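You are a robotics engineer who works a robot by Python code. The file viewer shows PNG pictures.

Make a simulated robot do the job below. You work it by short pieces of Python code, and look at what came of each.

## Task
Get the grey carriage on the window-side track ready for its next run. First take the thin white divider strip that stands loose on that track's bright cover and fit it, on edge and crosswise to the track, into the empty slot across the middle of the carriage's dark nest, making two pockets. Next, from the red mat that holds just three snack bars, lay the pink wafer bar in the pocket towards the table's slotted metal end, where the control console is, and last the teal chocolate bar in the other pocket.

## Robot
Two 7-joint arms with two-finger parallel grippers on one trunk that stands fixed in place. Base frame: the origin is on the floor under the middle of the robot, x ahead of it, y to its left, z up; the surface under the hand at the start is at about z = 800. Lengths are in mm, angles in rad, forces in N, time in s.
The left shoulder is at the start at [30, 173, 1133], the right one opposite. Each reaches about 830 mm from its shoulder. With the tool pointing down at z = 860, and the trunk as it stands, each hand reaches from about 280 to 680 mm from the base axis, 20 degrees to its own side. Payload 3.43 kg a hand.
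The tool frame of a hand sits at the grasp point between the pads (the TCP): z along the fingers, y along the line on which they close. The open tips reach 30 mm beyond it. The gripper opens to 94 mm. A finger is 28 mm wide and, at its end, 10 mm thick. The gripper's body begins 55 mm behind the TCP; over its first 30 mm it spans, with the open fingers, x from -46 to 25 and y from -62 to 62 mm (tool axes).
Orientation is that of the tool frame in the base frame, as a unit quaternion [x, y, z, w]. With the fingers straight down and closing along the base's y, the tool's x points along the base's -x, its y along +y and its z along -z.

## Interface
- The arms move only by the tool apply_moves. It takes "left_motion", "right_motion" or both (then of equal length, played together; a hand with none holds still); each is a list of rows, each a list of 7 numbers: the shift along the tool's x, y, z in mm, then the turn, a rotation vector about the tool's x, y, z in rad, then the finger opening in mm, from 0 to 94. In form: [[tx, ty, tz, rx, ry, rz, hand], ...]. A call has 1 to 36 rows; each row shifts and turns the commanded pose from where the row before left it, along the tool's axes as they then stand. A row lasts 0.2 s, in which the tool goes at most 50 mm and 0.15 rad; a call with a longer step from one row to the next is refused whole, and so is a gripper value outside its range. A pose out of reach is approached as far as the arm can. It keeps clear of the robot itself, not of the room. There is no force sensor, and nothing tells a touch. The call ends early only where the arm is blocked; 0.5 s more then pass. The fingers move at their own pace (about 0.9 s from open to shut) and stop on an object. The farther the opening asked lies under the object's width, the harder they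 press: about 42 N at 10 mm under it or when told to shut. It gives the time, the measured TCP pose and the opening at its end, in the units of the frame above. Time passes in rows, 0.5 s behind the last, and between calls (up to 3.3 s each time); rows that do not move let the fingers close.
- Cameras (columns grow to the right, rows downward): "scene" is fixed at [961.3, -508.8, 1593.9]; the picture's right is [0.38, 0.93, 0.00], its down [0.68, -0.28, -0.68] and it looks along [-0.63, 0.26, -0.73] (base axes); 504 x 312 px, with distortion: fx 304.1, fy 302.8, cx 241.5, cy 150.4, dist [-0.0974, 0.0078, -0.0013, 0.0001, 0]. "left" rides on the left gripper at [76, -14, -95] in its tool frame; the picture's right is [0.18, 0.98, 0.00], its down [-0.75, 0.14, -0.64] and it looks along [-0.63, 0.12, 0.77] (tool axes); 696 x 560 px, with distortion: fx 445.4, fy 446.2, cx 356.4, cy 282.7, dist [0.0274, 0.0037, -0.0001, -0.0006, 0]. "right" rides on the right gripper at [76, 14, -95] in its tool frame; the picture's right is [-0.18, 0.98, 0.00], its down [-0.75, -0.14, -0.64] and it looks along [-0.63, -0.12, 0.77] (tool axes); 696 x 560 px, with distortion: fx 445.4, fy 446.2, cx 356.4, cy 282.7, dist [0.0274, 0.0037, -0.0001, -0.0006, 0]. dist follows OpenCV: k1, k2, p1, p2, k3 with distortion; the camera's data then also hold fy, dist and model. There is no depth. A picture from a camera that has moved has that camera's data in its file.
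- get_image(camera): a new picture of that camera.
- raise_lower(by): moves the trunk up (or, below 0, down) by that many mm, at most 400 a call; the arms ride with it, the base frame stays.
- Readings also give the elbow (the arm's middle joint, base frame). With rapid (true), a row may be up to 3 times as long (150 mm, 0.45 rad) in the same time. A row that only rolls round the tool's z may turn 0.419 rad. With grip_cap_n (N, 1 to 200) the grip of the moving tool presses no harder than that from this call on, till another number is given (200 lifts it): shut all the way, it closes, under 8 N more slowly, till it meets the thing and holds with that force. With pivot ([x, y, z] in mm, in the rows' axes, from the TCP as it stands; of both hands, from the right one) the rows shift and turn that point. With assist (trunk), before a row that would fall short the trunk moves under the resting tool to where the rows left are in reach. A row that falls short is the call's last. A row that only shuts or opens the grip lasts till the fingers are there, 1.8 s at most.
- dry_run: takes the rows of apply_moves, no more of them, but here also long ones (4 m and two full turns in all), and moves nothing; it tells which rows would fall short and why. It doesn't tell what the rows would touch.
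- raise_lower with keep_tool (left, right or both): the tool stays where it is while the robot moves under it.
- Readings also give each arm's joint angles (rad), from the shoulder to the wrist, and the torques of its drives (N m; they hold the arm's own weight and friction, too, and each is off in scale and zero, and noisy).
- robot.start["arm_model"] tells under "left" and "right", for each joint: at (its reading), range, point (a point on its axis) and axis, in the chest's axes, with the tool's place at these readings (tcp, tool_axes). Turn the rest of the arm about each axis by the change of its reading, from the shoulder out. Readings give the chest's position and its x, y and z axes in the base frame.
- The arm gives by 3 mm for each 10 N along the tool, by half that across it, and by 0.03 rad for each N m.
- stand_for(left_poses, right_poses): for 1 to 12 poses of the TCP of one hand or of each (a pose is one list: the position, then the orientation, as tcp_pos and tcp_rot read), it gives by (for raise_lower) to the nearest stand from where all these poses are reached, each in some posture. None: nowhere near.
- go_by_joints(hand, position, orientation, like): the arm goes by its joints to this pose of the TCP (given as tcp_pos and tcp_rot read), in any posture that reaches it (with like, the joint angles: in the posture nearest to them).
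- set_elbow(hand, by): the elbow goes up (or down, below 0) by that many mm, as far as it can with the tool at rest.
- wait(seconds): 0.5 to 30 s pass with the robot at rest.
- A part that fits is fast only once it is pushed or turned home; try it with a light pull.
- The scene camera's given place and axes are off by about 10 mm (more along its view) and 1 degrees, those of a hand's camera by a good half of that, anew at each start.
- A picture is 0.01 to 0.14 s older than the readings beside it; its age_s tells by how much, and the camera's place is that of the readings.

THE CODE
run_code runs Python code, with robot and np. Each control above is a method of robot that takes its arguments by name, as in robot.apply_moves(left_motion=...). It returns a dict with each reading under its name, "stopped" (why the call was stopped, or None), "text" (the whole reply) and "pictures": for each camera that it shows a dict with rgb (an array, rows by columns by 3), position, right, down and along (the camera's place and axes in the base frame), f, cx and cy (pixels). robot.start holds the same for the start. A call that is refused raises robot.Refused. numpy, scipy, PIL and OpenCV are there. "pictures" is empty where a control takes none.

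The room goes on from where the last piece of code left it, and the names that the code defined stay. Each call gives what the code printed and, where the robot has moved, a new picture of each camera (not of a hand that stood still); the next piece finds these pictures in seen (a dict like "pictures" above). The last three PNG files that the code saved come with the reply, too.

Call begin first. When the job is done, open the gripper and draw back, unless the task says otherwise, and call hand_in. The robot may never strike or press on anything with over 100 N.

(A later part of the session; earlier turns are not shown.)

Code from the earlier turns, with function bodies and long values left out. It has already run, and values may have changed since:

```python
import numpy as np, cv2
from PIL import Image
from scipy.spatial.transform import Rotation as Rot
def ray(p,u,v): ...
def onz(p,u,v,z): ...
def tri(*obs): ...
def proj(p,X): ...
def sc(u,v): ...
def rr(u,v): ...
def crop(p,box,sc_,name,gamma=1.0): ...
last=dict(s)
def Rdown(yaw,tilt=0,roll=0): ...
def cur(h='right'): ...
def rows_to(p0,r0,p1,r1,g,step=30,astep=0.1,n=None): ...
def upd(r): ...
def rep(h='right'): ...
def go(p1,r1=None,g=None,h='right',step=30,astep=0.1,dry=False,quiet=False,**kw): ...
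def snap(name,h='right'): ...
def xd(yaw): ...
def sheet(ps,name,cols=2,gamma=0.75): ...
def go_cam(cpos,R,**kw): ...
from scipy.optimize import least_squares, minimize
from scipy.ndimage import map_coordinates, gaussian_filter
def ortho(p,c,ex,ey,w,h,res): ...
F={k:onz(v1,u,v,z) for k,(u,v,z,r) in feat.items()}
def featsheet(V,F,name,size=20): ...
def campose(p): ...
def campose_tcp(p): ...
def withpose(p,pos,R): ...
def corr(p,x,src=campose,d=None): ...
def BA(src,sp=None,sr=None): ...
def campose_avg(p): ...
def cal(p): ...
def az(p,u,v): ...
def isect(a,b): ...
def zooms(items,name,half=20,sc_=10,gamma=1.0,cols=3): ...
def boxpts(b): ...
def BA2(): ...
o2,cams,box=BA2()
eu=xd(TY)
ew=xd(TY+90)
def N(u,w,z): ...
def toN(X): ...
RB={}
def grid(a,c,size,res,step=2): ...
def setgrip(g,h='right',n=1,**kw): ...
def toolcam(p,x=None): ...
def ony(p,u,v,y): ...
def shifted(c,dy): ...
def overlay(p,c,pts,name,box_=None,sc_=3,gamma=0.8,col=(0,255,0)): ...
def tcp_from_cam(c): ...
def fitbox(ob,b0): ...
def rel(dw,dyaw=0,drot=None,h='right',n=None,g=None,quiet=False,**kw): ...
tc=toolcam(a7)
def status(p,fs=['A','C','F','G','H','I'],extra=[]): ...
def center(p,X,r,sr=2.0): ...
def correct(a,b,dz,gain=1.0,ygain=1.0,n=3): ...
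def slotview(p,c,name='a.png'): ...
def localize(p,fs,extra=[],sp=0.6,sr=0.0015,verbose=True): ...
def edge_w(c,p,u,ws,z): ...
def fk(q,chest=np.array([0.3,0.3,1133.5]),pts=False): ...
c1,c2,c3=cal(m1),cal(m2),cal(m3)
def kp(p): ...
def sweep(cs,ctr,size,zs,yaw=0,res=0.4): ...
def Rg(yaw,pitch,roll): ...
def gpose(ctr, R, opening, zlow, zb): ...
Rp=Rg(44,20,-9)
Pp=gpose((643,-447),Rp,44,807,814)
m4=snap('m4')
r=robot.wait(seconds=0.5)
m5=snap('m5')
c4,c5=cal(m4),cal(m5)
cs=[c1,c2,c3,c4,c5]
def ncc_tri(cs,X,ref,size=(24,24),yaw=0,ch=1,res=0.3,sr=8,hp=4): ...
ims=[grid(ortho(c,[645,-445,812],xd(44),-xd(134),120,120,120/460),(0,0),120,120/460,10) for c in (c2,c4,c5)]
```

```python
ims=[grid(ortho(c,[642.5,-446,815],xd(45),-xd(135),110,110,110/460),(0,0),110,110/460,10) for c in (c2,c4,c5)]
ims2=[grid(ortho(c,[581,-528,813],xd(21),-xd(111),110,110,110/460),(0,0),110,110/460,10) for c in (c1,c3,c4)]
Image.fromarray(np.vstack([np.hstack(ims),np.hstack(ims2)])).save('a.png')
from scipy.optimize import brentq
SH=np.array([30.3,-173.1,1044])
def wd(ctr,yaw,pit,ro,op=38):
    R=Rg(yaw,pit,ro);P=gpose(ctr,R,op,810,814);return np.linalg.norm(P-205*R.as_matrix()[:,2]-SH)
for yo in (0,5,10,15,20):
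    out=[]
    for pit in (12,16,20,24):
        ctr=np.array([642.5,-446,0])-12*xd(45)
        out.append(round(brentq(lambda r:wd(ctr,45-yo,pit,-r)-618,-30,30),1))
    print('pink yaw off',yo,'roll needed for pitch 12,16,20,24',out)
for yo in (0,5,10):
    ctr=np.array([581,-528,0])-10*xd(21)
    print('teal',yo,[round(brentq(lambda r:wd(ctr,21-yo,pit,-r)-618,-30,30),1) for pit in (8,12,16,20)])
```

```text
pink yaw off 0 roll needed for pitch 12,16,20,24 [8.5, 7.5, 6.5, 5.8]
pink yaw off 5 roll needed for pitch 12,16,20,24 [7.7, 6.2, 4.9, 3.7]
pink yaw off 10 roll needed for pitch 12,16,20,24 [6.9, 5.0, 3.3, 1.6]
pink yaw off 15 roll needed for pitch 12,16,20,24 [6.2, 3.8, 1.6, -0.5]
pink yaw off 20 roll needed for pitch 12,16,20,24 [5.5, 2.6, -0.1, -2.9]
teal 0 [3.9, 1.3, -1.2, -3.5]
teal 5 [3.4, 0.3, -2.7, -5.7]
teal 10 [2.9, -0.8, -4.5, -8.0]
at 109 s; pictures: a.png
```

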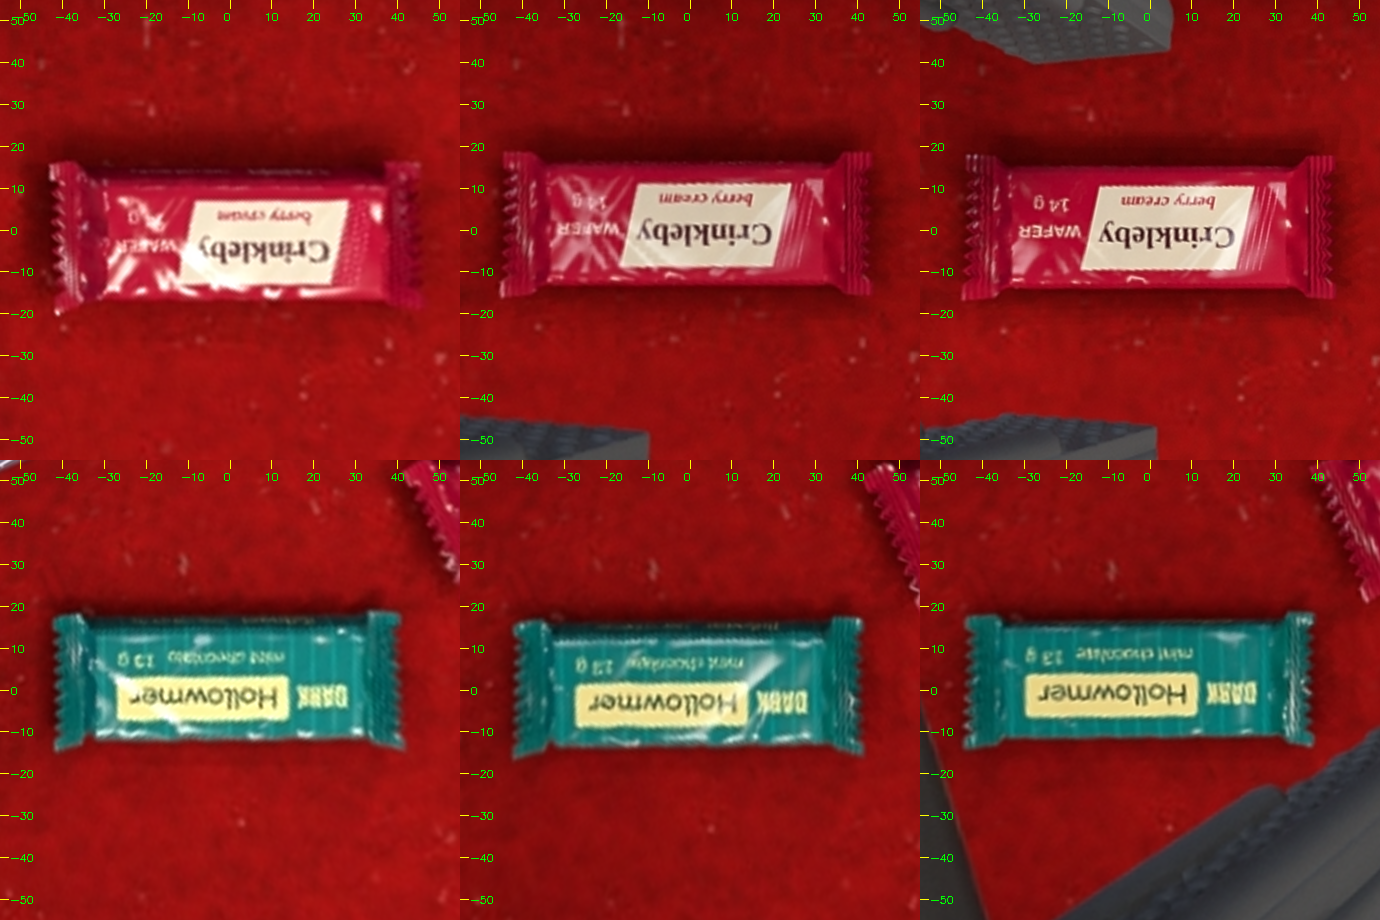

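```python
pinkC=np.array([641.8,-445.3,815.]);tealC=np.array([578.7,-526.2,813.])
Rp=Rg(35,20,-3.7);gc=pinkC-10*xd(45)
Pp=gpose(gc,Rp,44,810.5,815);print(Pp,np.linalg.norm(Pp-205*Rp.as_matrix()[:,2]-SH))
go(Pp+[0,0,22],Rp,g=44,dry=True)
go(Pp+[0,0,22],Rp,g=44,step=10,astep=0.05)
r=robot.wait(seconds=0.5);upd(r);rep();m6=snap('m6');c6=cal(m6)
def tips(P,R,op):
    return P+R.apply([[sx*14,sy*op/2,29] for sx in(-1,1) for sy in(-1,1)])
def topview(c,ctr,yaw,pts,name,size=110):
    res=size/800;a=grid(ortho(c,ctr,xd(yaw),-xd(yaw+90),size,size,res),(0,0),size,res,10)
    for X in pts:
        d=X-ctr;cv2.drawMarker(a,(int(d@xd(yaw)/res+399.5),int(-d@xd(yaw+90)/res+399.5)),(0,255,255),cv2.MARKER_CROSS,12,1)
    Image.fromarray(a).save(name)
P,R=tcp_from_cam(c6);print(P,tips(P,R,44))
topview(c6,pinkC,45,tips(P,R,44),'a.png')
```

```text
[ 624.9 -457.   844.4] 616.0135811657319
every row is in reach
right t 110.2 pos [ 624.7 -457.7  865.9] yaw 36.56 zaxis [0.3157, 0.1498, -0.937] open 47.5 stopped None
   q [0.637, 1.143, 0.536, 0.546, -0.545, 1.148, 2.107] tau [-8.3, -19.08, 3.63, -4.79, 0.43, -0.16, -0.08] elbow [284.7, -367.8, 1087.6] chest [-0.0, 0.1, 1043.3]
right t 110.7 pos [ 624.6 -457.7  865.9] yaw 36.56 zaxis [0.3157, 0.1498, -0.937] open 44.3 stopped None
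   q [0.637, 1.143, 0.536, 0.548, -0.545, 1.148, 2.107] tau [-8.52, -19.12, 3.58, -4.96, 0.38, -0.18, -0.14] elbow [284.7, -367.8, 1087.6] chest [-0.0, 0.1, 1043.3]
[ 624.2 -457.3  865.7] [[ 610.2 -442.8  832.3]
 [ 635.5 -478.7  835.1]
 [ 631.3 -427.2  841.9]
 [ 656.6 -463.1  844.7]]
at 111 s; pictures: scene, right, a.png
```

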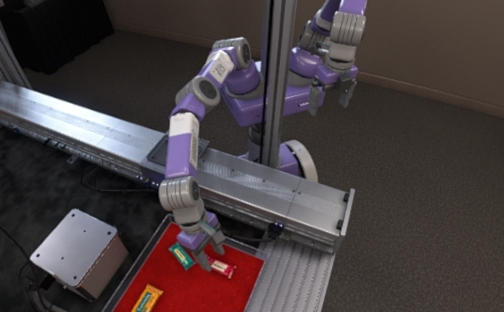

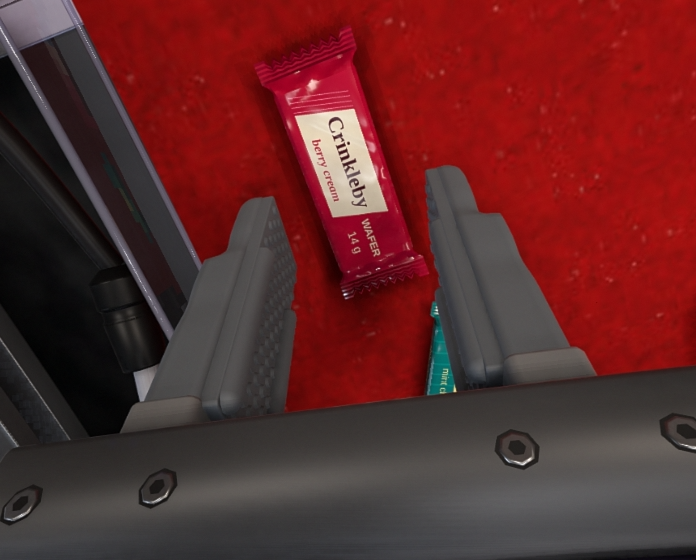

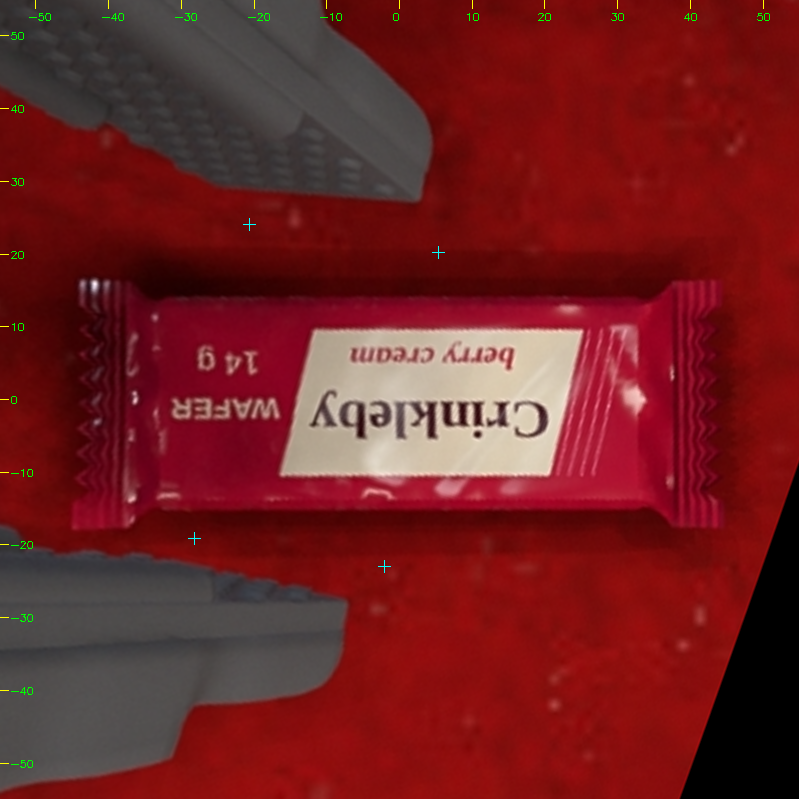

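```python
rel([0.7,-0.7,-15],n=3);r=robot.wait(seconds=0.5);upd(r)
m7=snap('m7');P,R=tcp_from_cam(cal(m7));print(P,tips(P,R,44)[:,2])
rel([0,0,844.4-P[2]],n=3);r=robot.wait(seconds=0.5);upd(r)
m8=snap('m8');c8=cal(m8);P,R=tcp_from_cam(c8);print(P,tips(P,R,44)[:,2])
topview(c8,pinkC,45,tips(P,R,44),'a.png')
```

```text
right t 111.8 pos [ 624.5 -458.9  850.2] yaw 36.56 zaxis [0.3157, 0.1498, -0.937] open 44.3 stopped None
   q [0.639, 1.173, 0.529, 0.531, -0.543, 1.133, 2.094] tau [-8.48, -19.3, 3.43, -4.65, 0.36, -0.22, -0.07] elbow [288.0, -367.6, 1074.7] chest [-0.0, 0.1, 1043.3]
[ 624.8 -458.4  850.5] [817.1 819.9 826.7 829.6]
right t 113.1 pos [ 625.9 -458.1  845.3] yaw 36.56 zaxis [0.3157, 0.1498, -0.937] open 44.3 stopped None
   q [0.641, 1.182, 0.527, 0.532, -0.543, 1.122, 2.094] tau [-8.18, -18.52, 3.32, -5.0, 0.39, -0.24, -0.17] elbow [286.3, -365.5, 1073.7] chest [-0.0, 0.1, 1043.3]
[ 625.4 -457.3  844.6] [811.2 814.  820.8 823.6]
at 114 s; pictures: scene, right, a.png
```

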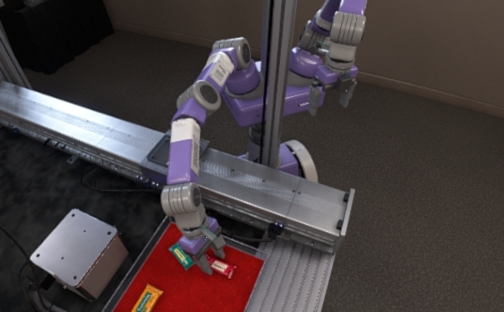

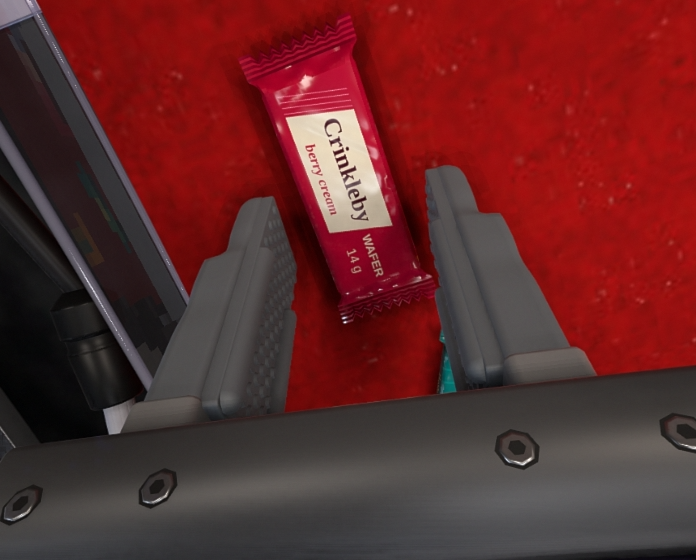

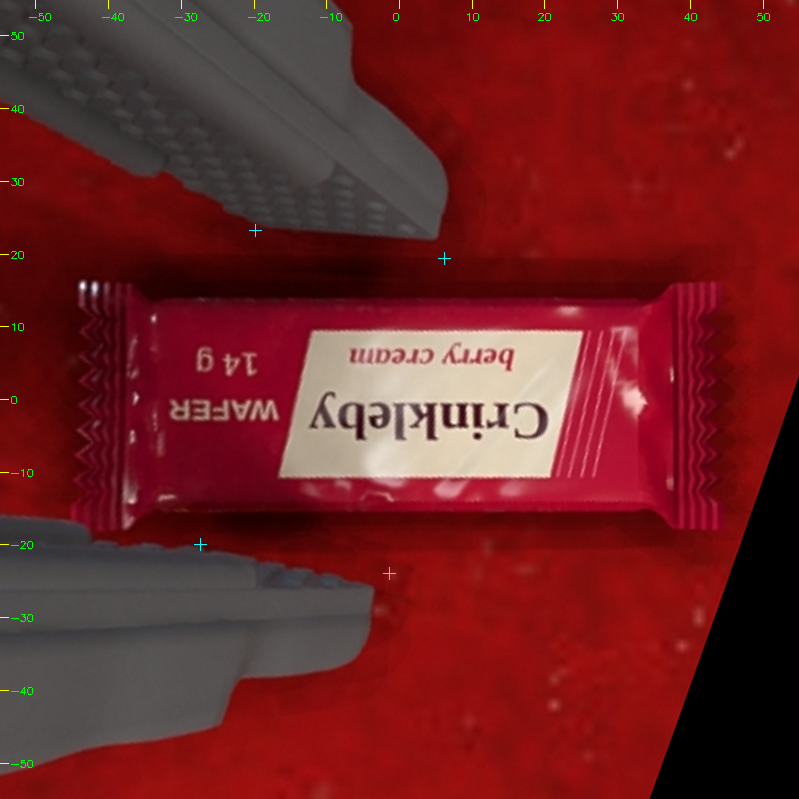

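```python
rel([0,0,-0.8],n=1)
setgrip(0,grip_cap_n=7);r=robot.wait(seconds=1.0);upd(r);rep()
m9=snap('m9');c9=cal(m9);P,R=tcp_from_cam(c9);print(P)
topview(c9,pinkC,45,tips(P,R,last['right_opening']),'a.png')
```

```text
right t 114.3 pos [ 624.  -458.4  843.8] yaw 36.41 zaxis [0.3157, 0.1493, -0.937] open 44.3 stopped None
   q [0.646, 1.175, 0.525, 0.552, -0.543, 1.112, 2.096] tau [-8.47, -19.07, 3.42, -4.66, 0.43, -0.24, -0.11] elbow [288.1, -371.0, 1074.8] chest [-0.1, 0.1, 1043.3]
opening 28.6 None
right t 117.7 pos [ 624.5 -458.2  844.1] yaw 36.44 zaxis [0.3152, 0.145, -0.9379] open 28.6 stopped None
   q [0.644, 1.175, 0.525, 0.55, -0.541, 1.112, 2.096] tau [-8.75, -18.9, 3.63, -4.94, 0.37, -0.13, -0.11] elbow [288.1, -371.0, 1074.8] chest [-0.0, 0.1, 1043.3]
[ 624.5 -458.   843.6]
at 118 s; pictures: scene, right, a.png
```

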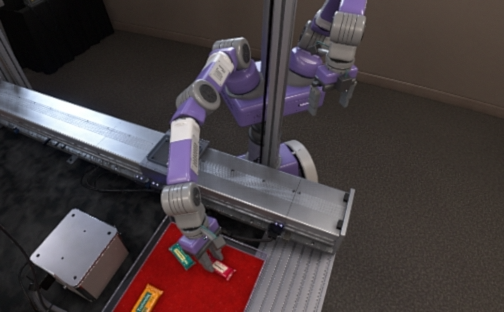

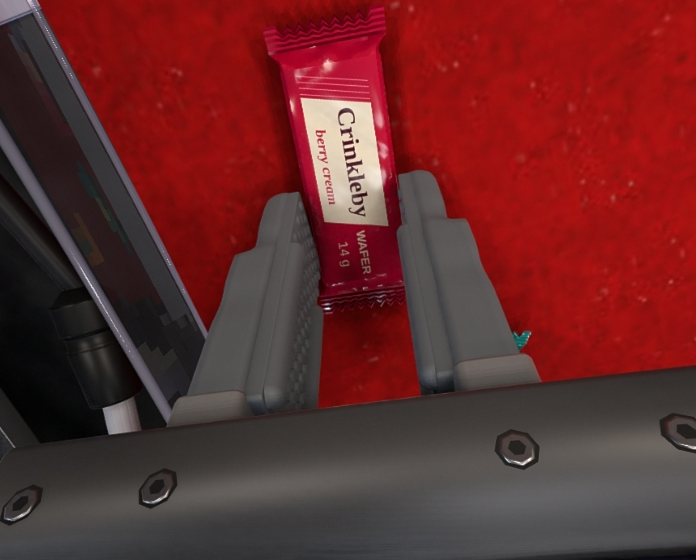

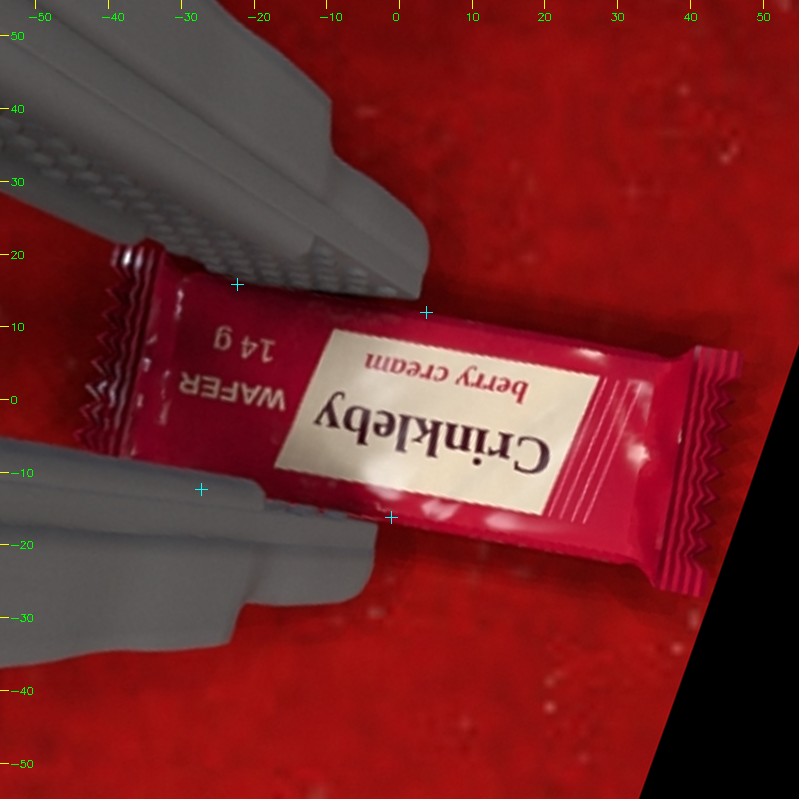

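```python
Pg,Rgr=P.copy(),R
rel([-3,1.5,25],n=5);r=robot.wait(seconds=0.7);upd(r);rep()
m10=snap('m10')
Image.fromarray(np.hstack([cv2.resize(a['rgb'][0:340,220:460],None,fx=2.8,fy=2.8,interpolation=cv2.INTER_CUBIC) for a in (m9,m10)])).save('a.png')
```

```text
right t 119.2 pos [ 621.7 -455.6  866.7] yaw 36.44 zaxis [0.3152, 0.145, -0.9379] open 28.6 stopped None
   q [0.648, 1.112, 0.52, 0.609, -0.531, 1.119, 2.119] tau [-8.34, -19.3, 3.77, -4.99, 0.42, -0.13, -0.13] elbow [282.6, -371.6, 1096.3] chest [0.1, 0.1, 1043.3]
right t 119.9 pos [ 621.5 -455.6  866.9] yaw 36.44 zaxis [0.3152, 0.145, -0.9379] open 28.6 stopped None
   q [0.649, 1.112, 0.522, 0.611, -0.531, 1.119, 2.119] tau [-8.56, -18.85, 3.84, -5.01, 0.36, -0.17, -0.12] elbow [282.6, -371.6, 1096.3] chest [-0.0, 0.1, 1043.3]
at 120 s; pictures: scene, right, a.png
```

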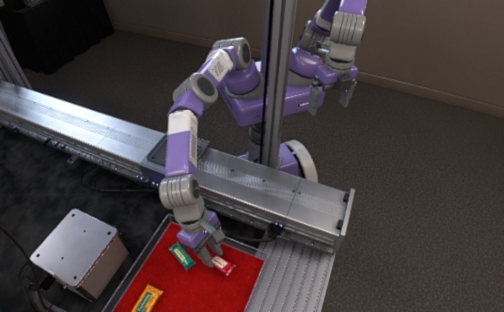

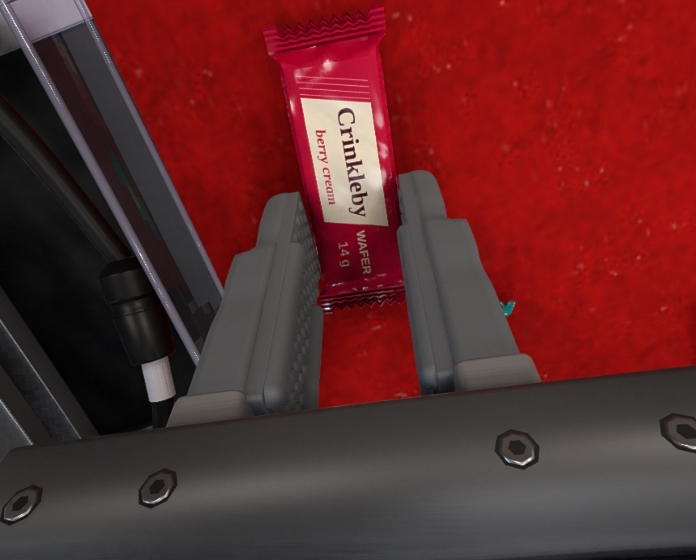

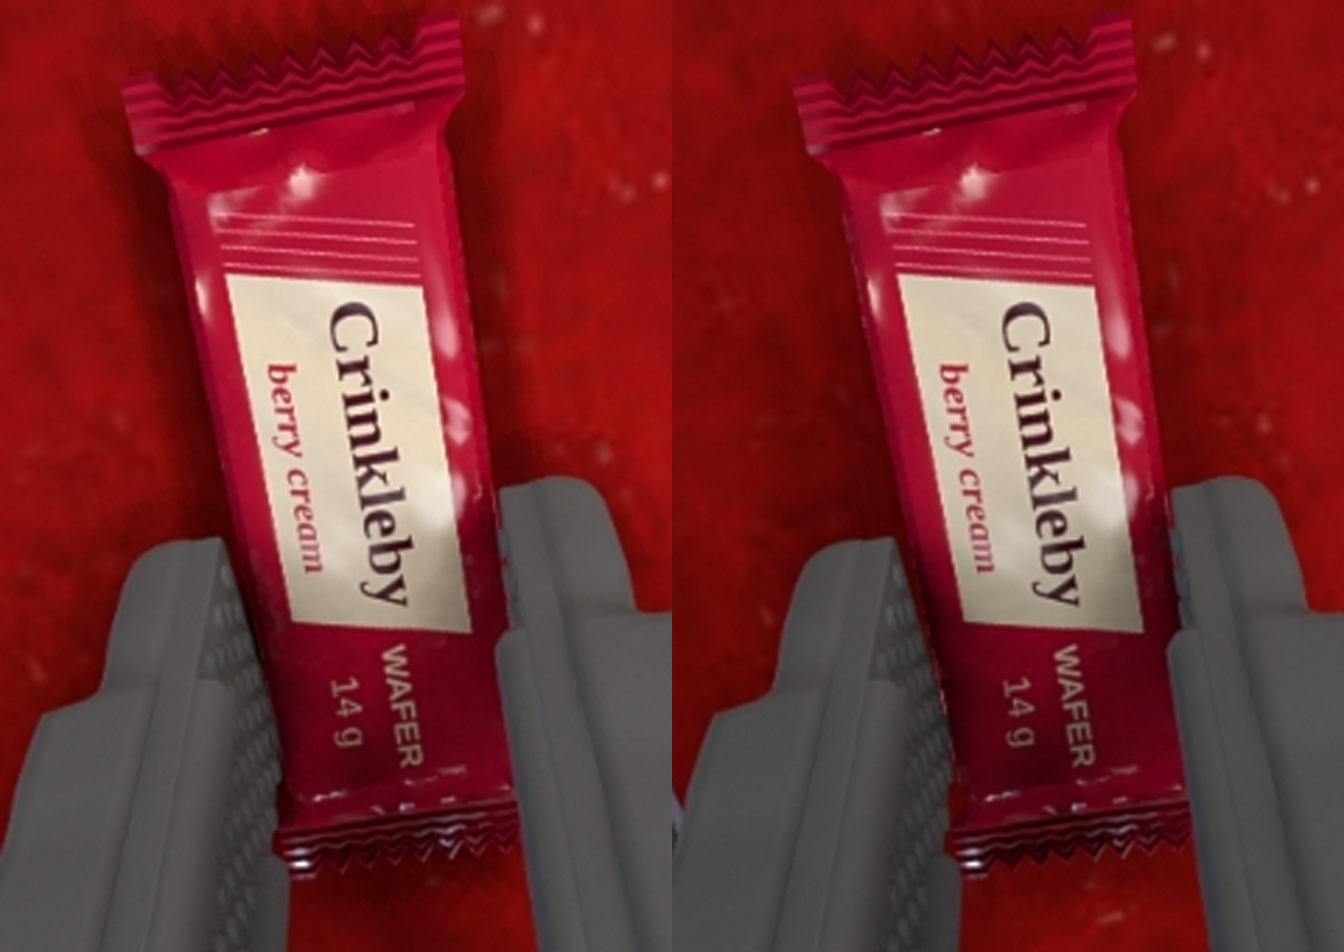

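```python
def tv2w(c,ctr,yaw,x,y,z,size=110):
    res=size/800;X=ctr+xd(yaw)*(x-399.5)*res-xd(yaw+90)*(y-399.5)*res
    return onz(c,*proj(c,X)[0],z)
barC=pinkC-0.7*xd(135)
def inbar(X,C_,yaw):d=X-C_;return np.array([d@xd(yaw),d@xd(yaw+90),d[2]])
lab=[inbar(tv2w(c8,pinkC,45,x,y,821.2),barC,45) for x,y in [(583,331),(551,477),(279,477),(312,331)]]
cr=[inbar(tv2w(c8,pinkC,45,x,y,815),barC,45) for x,y in [(722,283),(723,528),(78,281)]]
print(lab,cr)
uvs=[(300.4,97.5),(370.4,101.8),(388.6,225.8),(324.3,221.8),(263,27.2),(382.9,4),(323.2,314)]
Rb0=Rgr.inv()*Rot.from_rotvec([0,0,np.radians(35)]);tb0=Rgr.inv().apply(pinkC-Pg)
def fitbar(tc,pts,uvs,Rb0,tb0):
    def res(x):
        R=Rb0*Rot.from_rotvec(x[3:]);return np.concatenate([(proj(tc,R.apply(pts)+tb0+x[:3])-np.array(uvs)).ravel(),x[3:]/0.1])
    o=least_squares(res,np.zeros(6),loss='soft_l1');print('res',o.fun.round(1).tolist(),'drot deg',np.degrees(o.x[3:]).round(1).tolist())
    return Rb0*Rot.from_rotvec(o.x[3:]),tb0+o.x[:3]
Rb,tb=fitbar(tc,np.array(lab+cr),uvs,Rb0,tb0)
print('bar in tool',tb,'\n',Rb.as_matrix().round(3).tolist(),'world at grasp',Pg+Rgr.apply(tb))
def placepose(u,w,z,yaw,Rb,tb):
    Rw=Rot.from_rotvec([0,0,np.radians(yaw)]);Rt=Rw*Rb.inv();return N(u,w,z)-Rt.apply(tb),Rt
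Pq,Rq=placepose(35.5,0,929,135,Rb,tb);print(Pq,Rq.as_matrix().round(3).tolist());print([toN(x) for x in tips(Pq,Rq,29)])
Image.fromarray(grid((255*(ortho(cams['v1'],N(0,0,922),eu,-ew,160,160,0.2)/255.)**0.7).astype(np.uint8),(0,0),160,0.2,10)).save('a.png')
```

```text
[array([24.8,  9.4,  6.2]), array([20.6, -9.8,  6.2]), array([-15.2,  -9.8,   6.2]), array([-10.8,   9.4,   6.2])] [array([44.3, 16.7,  0. ]), array([ 44.5, -17. ,   0. ]), array([-44.2,  17. ,   0. ])]
res [0.3, 0.3, 0.2, 0.0, -0.4, -0.2, 0.4, -0.1, 0.0, 0.3, -0.1, -0.5, -0.4, 0.2, -0.4, -0.2, -0.0] drot deg [-2.2, -1.1, -0.2]
bar in tool [11.4  0.  34.8] 
 [[0.946, 0.016, 0.324], [0.007, -1.0, 0.029], [0.324, -0.025, -0.946]] world at grasp [ 644.2 -446.5  814.8]
[ 353.5 -454.8  958.2] [[-0.68, 0.702, -0.212], [0.658, 0.712, 0.247], [0.324, 0.029, -0.946]]
[array([ 21.2, -26.1, 925.9]), array([ 50.2, -25.9, 926.7]), array([ 20.8,   0.4, 934.9]), array([ 49.8,   0.6, 935.8])]
at 120 s; pictures: a.png
```

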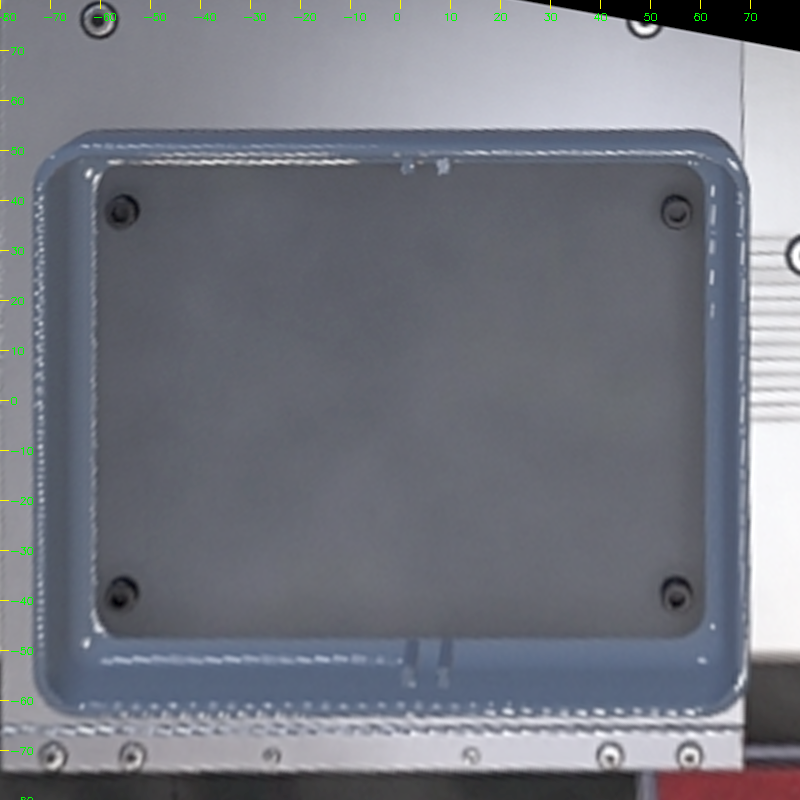

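```python
Pq,Rq=placepose(36.2,0,929,135,Rb,tb)
P0,R0_=cur()
go([605,-450,940],step=15)
go([555,-440,1015],step=20)
go(Pq+[0,0,57],Rq,dry=True)
go(Pq+[0,0,57],Rq,step=20,astep=0.1)
go(Pq+[0,0,25],Rq,step=10)
r=robot.wait(seconds=0.5);upd(r);n1=snap('n1')
overlay(n1,cal(n1),[F[k] for k in F]+list(RB.values()),'a.png',(0,0,696,400),2)
```

```text
right t 121.7 pos [ 604.3 -450.8  942.6] yaw 36.40 zaxis [0.314, 0.1488, -0.9377] open 28.6 stopped None
   q [0.67, 0.934, 0.567, 0.749, -0.536, 1.18, 2.183] tau [-7.88, -18.65, 4.1, -4.91, 0.4, -0.26, -0.08] elbow [257.1, -379.9, 1148.7] chest [-0.9, 0.9, 1042.7]
right t 123.1 pos [ 557.8 -441.4 1013.8] yaw 36.47 zaxis [0.3166, 0.1477, -0.937] open 28.6 stopped None
   q [0.752, 0.665, 0.588, 1.04, -0.456, 1.168, 2.232] tau [-7.36, -16.89, 4.53, -5.43, 0.37, -0.18, -0.06] elbow [205.2, -383.6, 1215.3] chest [-0.9, 1.0, 1042.8]
every row is in reach
right t 127.0 pos [ 352.1 -451.4 1017.6] yaw 136.03 zaxis [-0.2202, 0.2491, -0.9431] open 28.6 stopped None
   q [1.236, 0.501, 0.958, 1.395, -0.557, 1.639, 0.529] tau [-5.41, -13.72, 4.59, -5.14, 0.28, 0.48, -0.11] elbow [112.3, -412.1, 1249.5] chest [-0.9, 1.0, 1042.8]
right t 128.2 pos [ 356.2 -453.9  983.1] yaw 135.90 zaxis [-0.2036, 0.243, -0.9484] open 28.6 stopped None
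   q [1.239, 0.538, 0.927, 1.443, -0.585, 1.543, 0.532] tau [-3.95, -14.49, 4.83, -4.5, 0.31, 0.3, -0.13] elbow [117.2, -420.3, 1234.7] chest [-1.1, 1.1, 1042.8]
at 129 s; pictures: scene, right, a.png
```

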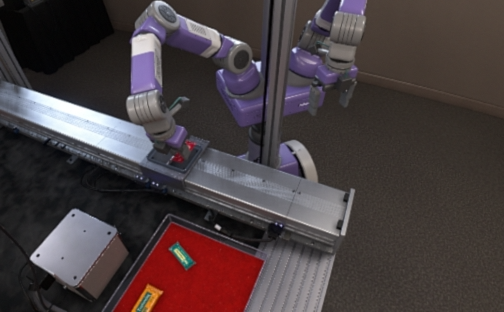

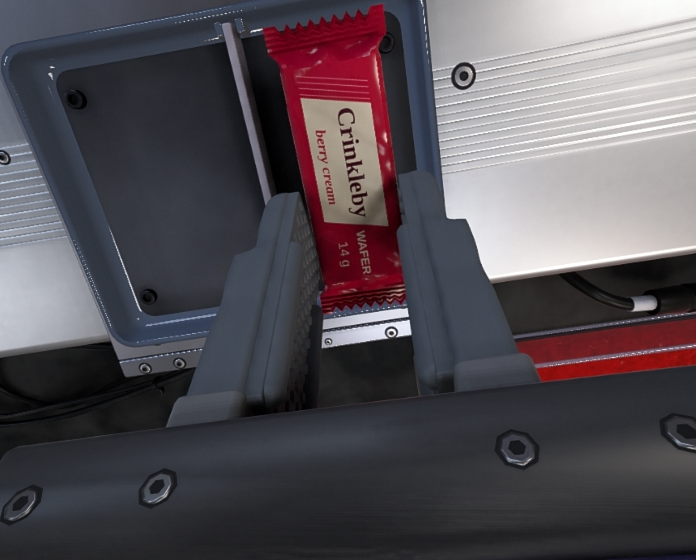

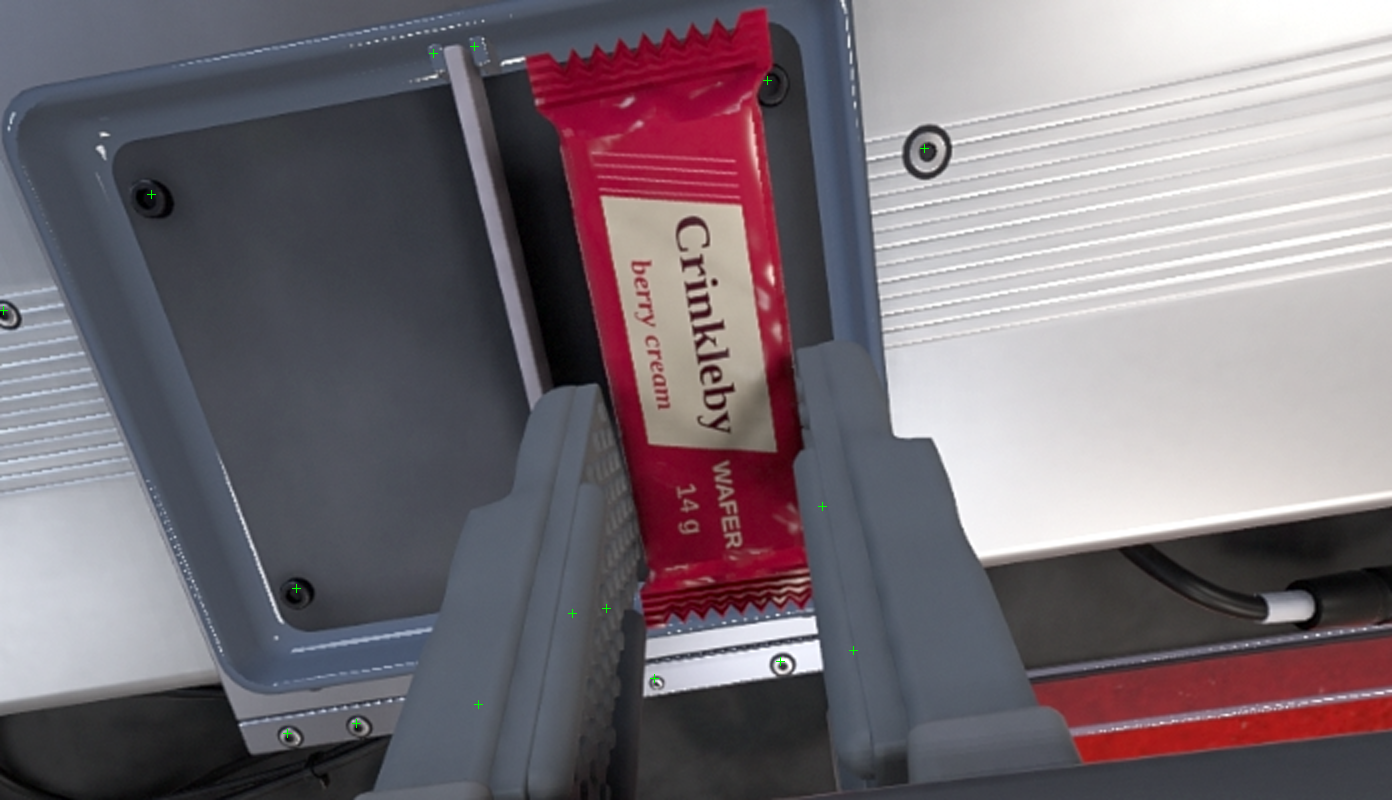

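```python
def barstatus(p,Rb,tb,fs,op):
    c=localize(p,fs,sp=0.8,sr=0.002);P,R=tcp_from_cam(c)
    B=toN(P+R.apply(tb));M=(R*Rb).as_matrix()
    yaw=np.degrees(np.arctan2(M[1,0],M[0,0]))
    print('bar',B,'yaw %.2f'%yaw,'up',M[:,2].round(3).tolist())
    print('outer tips',[toN(x).round(1).tolist() for x in tips(P,R,op+22)])
    return c,B,yaw
c,B,yaw=barstatus(n1,Rb,tb,['A','F','G','H','K'],28.6)
rel((36.2-B[0])*eu-B[1]*ew+[0,0,939-B[2]],dyaw=135-yaw,n=4);r=robot.wait(seconds=0.5);upd(r)
n2=snap('n2');c,B,yaw=barstatus(n2,Rb,tb,['A','F','G','H','K'],28.6)
```

```text
loc d [-0.66, 0.33, -0.55] [0.0, 1.2, -0.6] res [0.2, 0.4, 0.4, 0.0, 0.8]
bar [ 37.1  -0.5 952.8] yaw 134.88 up [-0.007, 0.005, 1.0]
outer tips [[12.0, -26.6, 949.6], [62.6, -26.3, 951.1], [11.6, -0.0, 958.4], [62.2, 0.2, 960.0]]
right t 130.0 pos [ 353.8 -456.2  967.3] yaw 135.92 zaxis [-0.2046, 0.2454, -0.9476] open 28.6 stopped None
   q [1.262, 0.562, 0.942, 1.466, -0.609, 1.518, 0.541] tau [-5.1, -14.78, 4.86, -4.78, 0.35, 0.44, -0.16] elbow [117.1, -425.1, 1228.0] chest [0.7, 0.8, 1042.7]
loc d [-1.06, 0.06, -0.74] [-0.8, 2.2, 0.1] res [0.3, 0.3, 0.5, 0.2, 1.1]
bar [ 33.9  -0.4 937.8] yaw 134.87 up [-0.007, 0.004, 1.0]
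outer tips [[8.8, -26.5, 934.5], [59.3, -26.2, 936.0], [8.4, 0.1, 943.4], [58.9, 0.3, 944.9]]
at 131 s; pictures: scene, right
```

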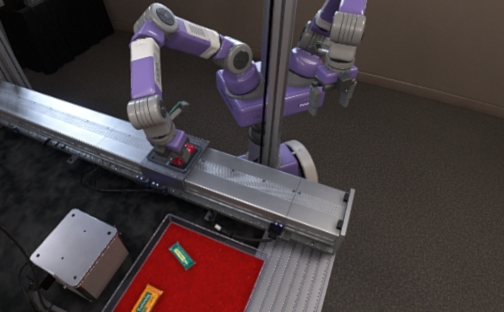

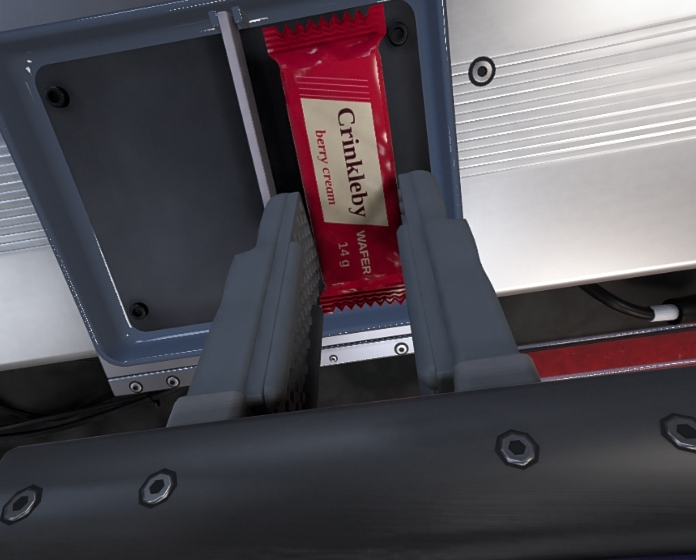

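```python
rel((36.0-B[0])*eu-B[1]*ew+[0,0,-3],n=3);r=robot.wait(seconds=0.5);upd(r)
n3=snap('n3');c,B,yaw=barstatus(n3,Rb,tb,['A','F','G','H','K'],28.6)
if abs(B[0]-36)<1.6:
    rel(0.6*(36.0-B[0])*eu+[0,0,929.6-B[2]],n=4);r=robot.wait(seconds=0.5);upd(r)
    n4=snap('n4');c,B,yaw=barstatus(n4,Rb,tb,['A','F','G','H','K'],28.6)
```

```text
right t 131.4 pos [ 353.9 -456.7  965.5] yaw 135.92 zaxis [-0.2028, 0.2447, -0.9481] open 28.6 stopped None
   q [1.258, 0.564, 0.939, 1.47, -0.611, 1.51, 0.545] tau [-4.34, -14.04, 5.01, -4.56, 0.31, 0.33, -0.16] elbow [115.1, -426.2, 1227.5] chest [0.7, 0.9, 1042.7]
loc d [-0.16, 1.18, -0.53] [-0.4, 1.6, -0.4] res [0.5, 0.4, 0.6, 0.4, 1.6]
bar [ 35.1   0.1 935.4] yaw 134.89 up [-0.007, 0.004, 1.0]
outer tips [[10.0, -26.1, 932.1], [60.5, -25.8, 933.7], [9.6, 0.5, 941.0], [60.1, 0.8, 942.6]]
right t 133.1 pos [ 353.5 -454.6  959.6] yaw 136.01 zaxis [-0.2056, 0.2435, -0.9478] open 28.6 stopped None
   q [1.257, 0.569, 0.934, 1.482, -0.613, 1.497, 0.548] tau [-3.73, -13.13, 4.51, -4.56, 0.29, 0.24, -0.19] elbow [116.3, -424.6, 1226.6] chest [0.6, 1.0, 1042.7]
loc d [0.14, 0.87, 0.24] [-0.7, 0.9, -0.0] res [0.4, 0.3, 0.5, 0.3, 1.3]
bar [ 36.8   1.5 930.4] yaw 134.88 up [-0.007, 0.002, 1.0]
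outer tips [[11.7, -24.6, 927.1], [62.3, -24.4, 928.7], [11.3, 1.9, 936.0], [61.9, 2.2, 937.6]]
at 134 s; pictures: scene, right
```

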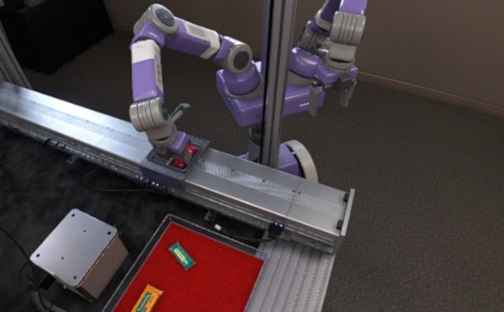

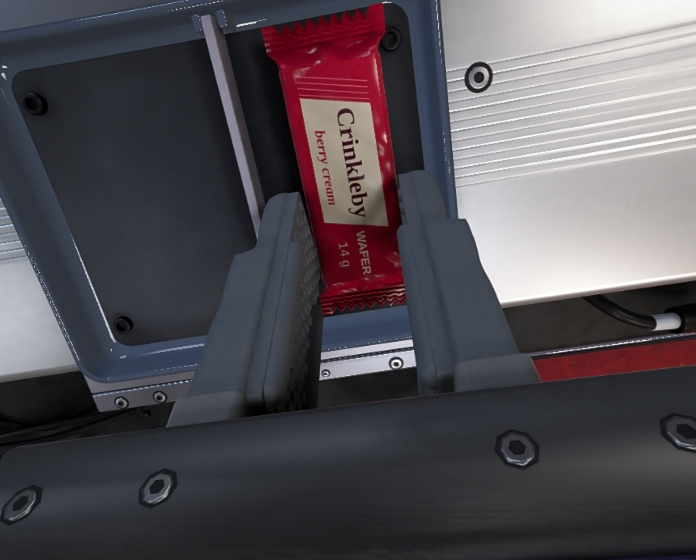

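```python
rel(-0.6*eu-0.8*ew+[0,0,-1.5],n=2);r=robot.wait(seconds=0.5);upd(r);rep()
n5=snap('n5');c,B,yaw=barstatus(n5,Rb,tb,['A','F','G','H','K'],28.6)
Image.fromarray(np.hstack([cv2.resize(a['rgb'][0:340,190:470],None,fx=2.5,fy=2.5,interpolation=cv2.INTER_CUBIC) for a in (n4,n5)])).save('a.png')
```

```text
right t 134.3 pos [ 353.8 -455.1  959.6] yaw 135.92 zaxis [-0.2046, 0.2454, -0.9476] open 28.6 stopped None
   q [1.255, 0.571, 0.932, 1.477, -0.613, 1.499, 0.546] tau [-3.71, -13.1, 4.11, -4.41, -0.12, -0.1, -0.1] elbow [117.9, -427.8, 1226.7] chest [0.4, 1.3, 1042.7]
right t 134.8 pos [ 354.3 -454.4  960.8] yaw 135.92 zaxis [-0.2046, 0.2454, -0.9476] open 28.6 stopped None
   q [1.255, 0.571, 0.932, 1.477, -0.613, 1.499, 0.546] tau [-3.65, -12.89, 4.13, -4.27, -0.11, -0.06, -0.12] elbow [117.9, -427.8, 1226.7] chest [0.4, 1.2, 1042.7]
loc d [-0.21, 0.95, -0.66] [0.1, 1.1, -0.2] res [0.3, 0.2, 0.5, 0.1, 1.4]
bar [ 36.8   0.8 930.5] yaw 134.92 up [-0.006, 0.002, 1.0]
outer tips [[11.7, -25.3, 927.1], [62.2, -25.0, 928.7], [11.2, 1.2, 936.0], [61.8, 1.5, 937.6]]
at 135 s; pictures: scene, a.png
```

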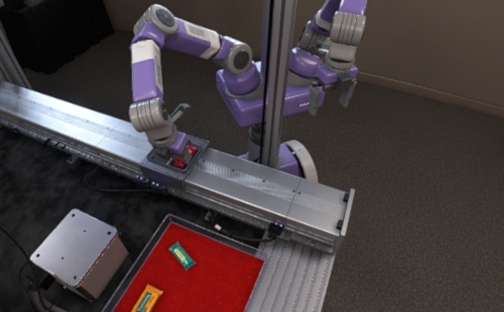

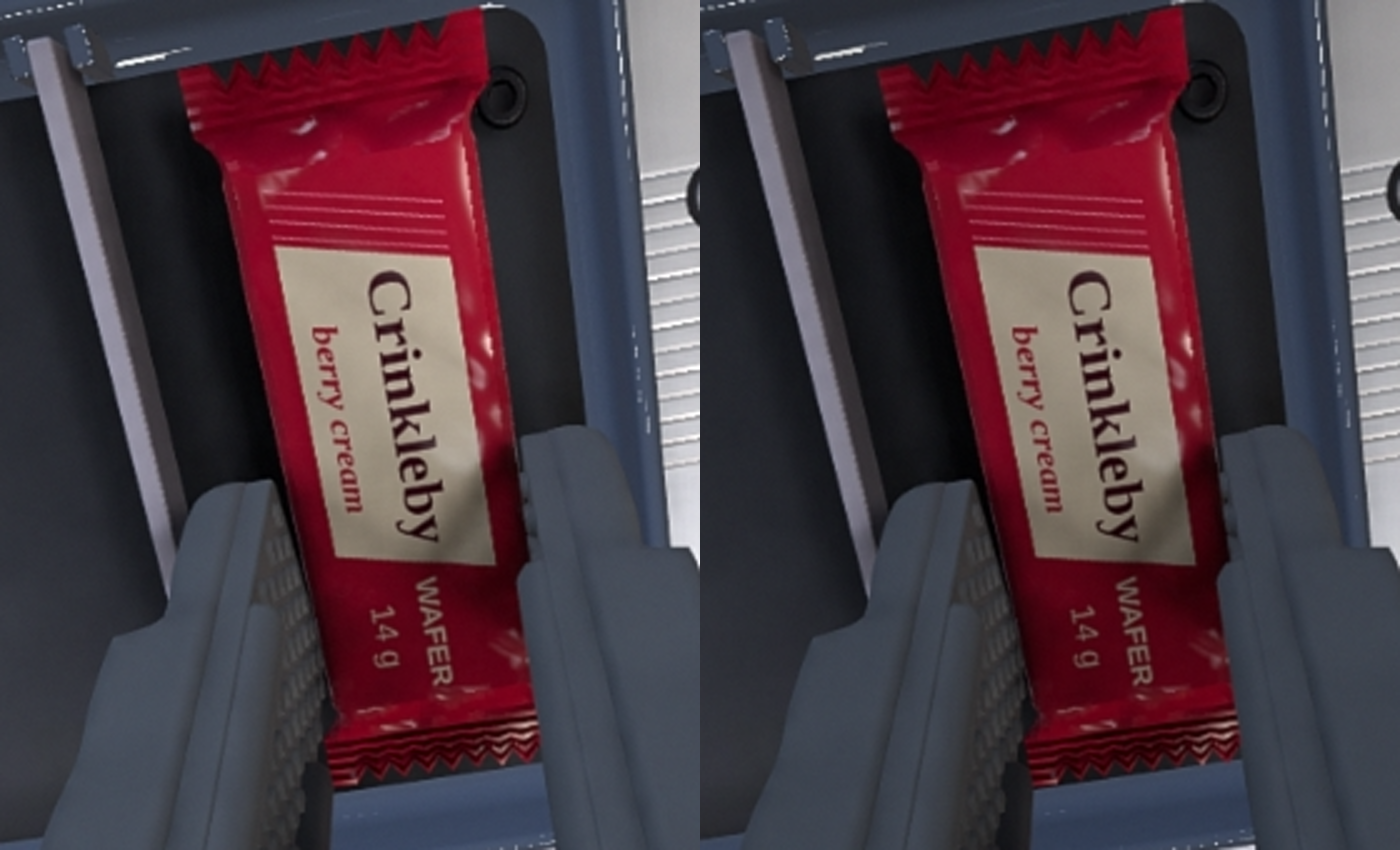

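```python
rel([0,0,1.0],n=1)
setgrip(32.6);r=robot.wait(seconds=0.7);upd(r);rep()
n6=snap('n6')
rel([0,0,8],n=3,quiet=True);rel([0,0,30],n=3)
setgrip(60)
rel([0,0,30],n=2);r=robot.wait(seconds=0.5);upd(r)
n7=snap('n7');c=localize(n7,['A','C','F','G','H','I'])
Image.fromarray(grid((255*(ortho(c,N(0,0,930),eu,-ew,160,160,0.2)/255.)**0.7).astype(np.uint8),(0,0),160,0.2,10)).save('a.png')
```

```text
right t 135.3 pos [ 354.2 -454.8  960.8] yaw 135.94 zaxis [-0.2038, 0.2472, -0.9473] open 28.6 stopped None
   q [1.257, 0.569, 0.934, 1.477, -0.613, 1.499, 0.545] tau [-3.19, -13.44, 4.39, -4.34, 0.03, 0.27, -0.14] elbow [117.6, -427.3, 1226.5] chest [0.7, 1.1, 1042.7]
opening 35.5 None
right t 137.2 pos [ 353.4 -454.6  960. ] yaw 135.89 zaxis [-0.2039, 0.2475, -0.9472] open 31.8 stopped None
   q [1.258, 0.569, 0.932, 1.478, -0.613, 1.497, 0.545] tau [-4.43, -14.28, 5.07, -4.47, 0.33, 0.39, -0.11] elbow [117.6, -427.3, 1226.5] chest [0.7, 0.9, 1042.7]
right t 139.5 pos [ 354.6 -454.5  999.5] yaw 136.03 zaxis [-0.2031, 0.2446, -0.9481] open 31.6 stopped None
   q [1.241, 0.517, 0.942, 1.421, -0.567, 1.58, 0.525] tau [-4.7, -14.13, 4.77, -4.75, 0.32, 0.35, -0.1] elbow [116.7, -413.2, 1241.4] chest [0.7, 1.0, 1042.7]
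opening 59.5 None
right t 141.3 pos [ 354.8 -453.6 1027.4] yaw 136.03 zaxis [-0.2031, 0.2446, -0.9481] open 59.5 stopped None
   q [1.225, 0.48, 0.948, 1.374, -0.538, 1.646, 0.511] tau [-5.04, -13.57, 4.43, -4.97, 0.31, 0.43, -0.15] elbow [111.8, -404.9, 1250.8] chest [0.7, 0.9, 1042.7]
skip G
drop F
loc d [-0.28, 0.21, 0.13] [0.6, 0.2, -1.4] res [0.9, 0.0, 0.5, 0.4]
at 142 s; pictures: scene, right, a.png
```

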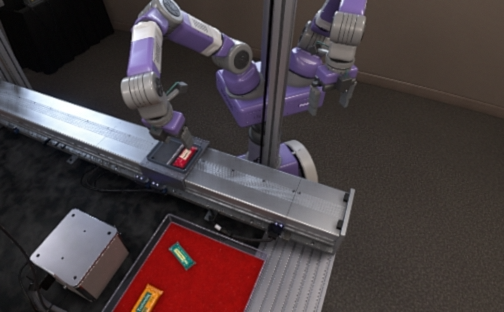

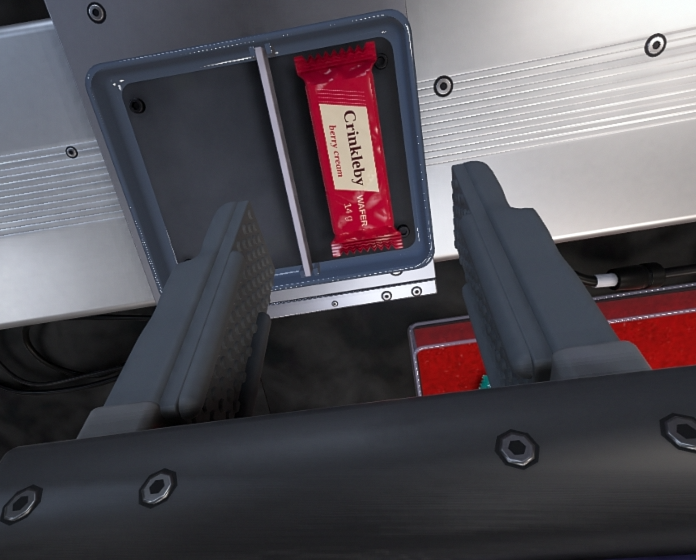

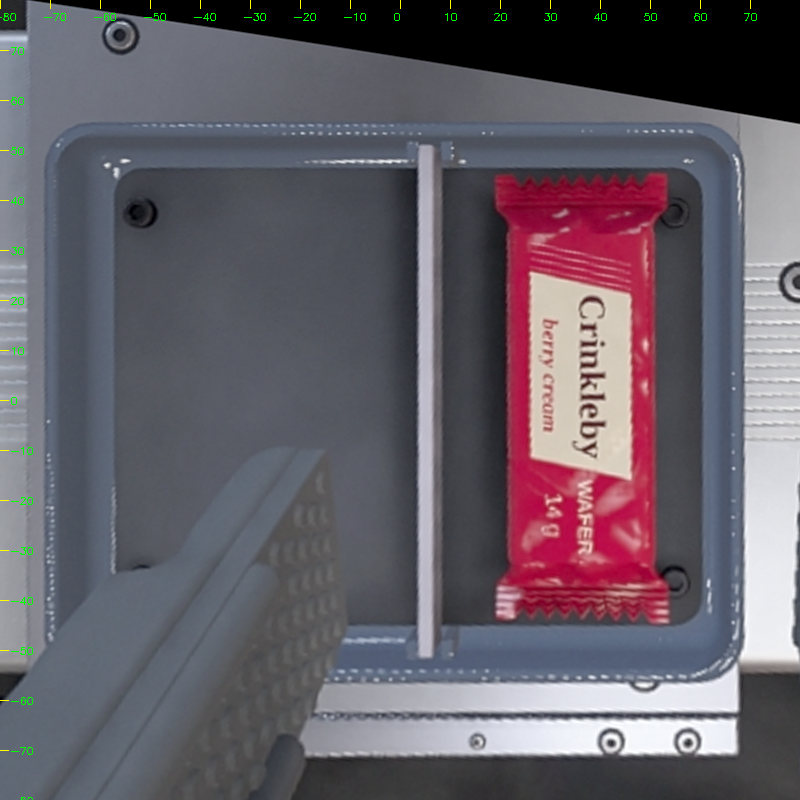

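```python
Rt=Rg(14,13,-0.5);gc=tealC-8*xd(21)
Pt=gpose(gc,Rt,42,810.3,813);print(Pt,np.linalg.norm(Pt-205*Rt.as_matrix()[:,2]-SH))
go([400,-470,1050],quiet=True)
go([520,-490,1030],Rg(14,16,-5),dry=True)
go([520,-490,1030],Rg(14,16,-5),astep=0.13)
go(Pt+[-10,6,80],Rg(14,14,-2),step=20)
r=robot.wait(seconds=0.5);upd(r);t1=snap('t1');ct1=cal(t1)
topview(ct1,tealC,21,tips(Pt,Rt,42),'a.png')
```

```text
[ 564.7 -530.4  842. ] 611.4597876420497
every row is in reach
right t 146.5 pos [ 522.  -488.8 1031. ] yaw 15.26 zaxis [0.2876, -0.0172, -0.9576] open 59.5 stopped None
   q [0.785, 0.562, 0.529, 1.107, -0.538, 1.152, 2.581] tau [-6.36, -15.98, 3.99, -5.51, 0.06, -0.14, -0.11] elbow [184.0, -382.3, 1238.4] chest [0.5, 0.7, 1042.4]
right t 148.2 pos [ 551.  -528.1  922.8] yaw 14.61 zaxis [0.2391, 0.0241, -0.9707] open 59.5 stopped None
   q [0.754, 0.885, 0.454, 0.791, -0.543, 1.169, 2.454] tau [-7.55, -18.36, 3.67, -5.23, 0.14, -0.21, -0.05] elbow [239.8, -395.6, 1149.3] chest [0.6, 0.9, 1042.5]
at 149 s; pictures: scene, right, a.png
```

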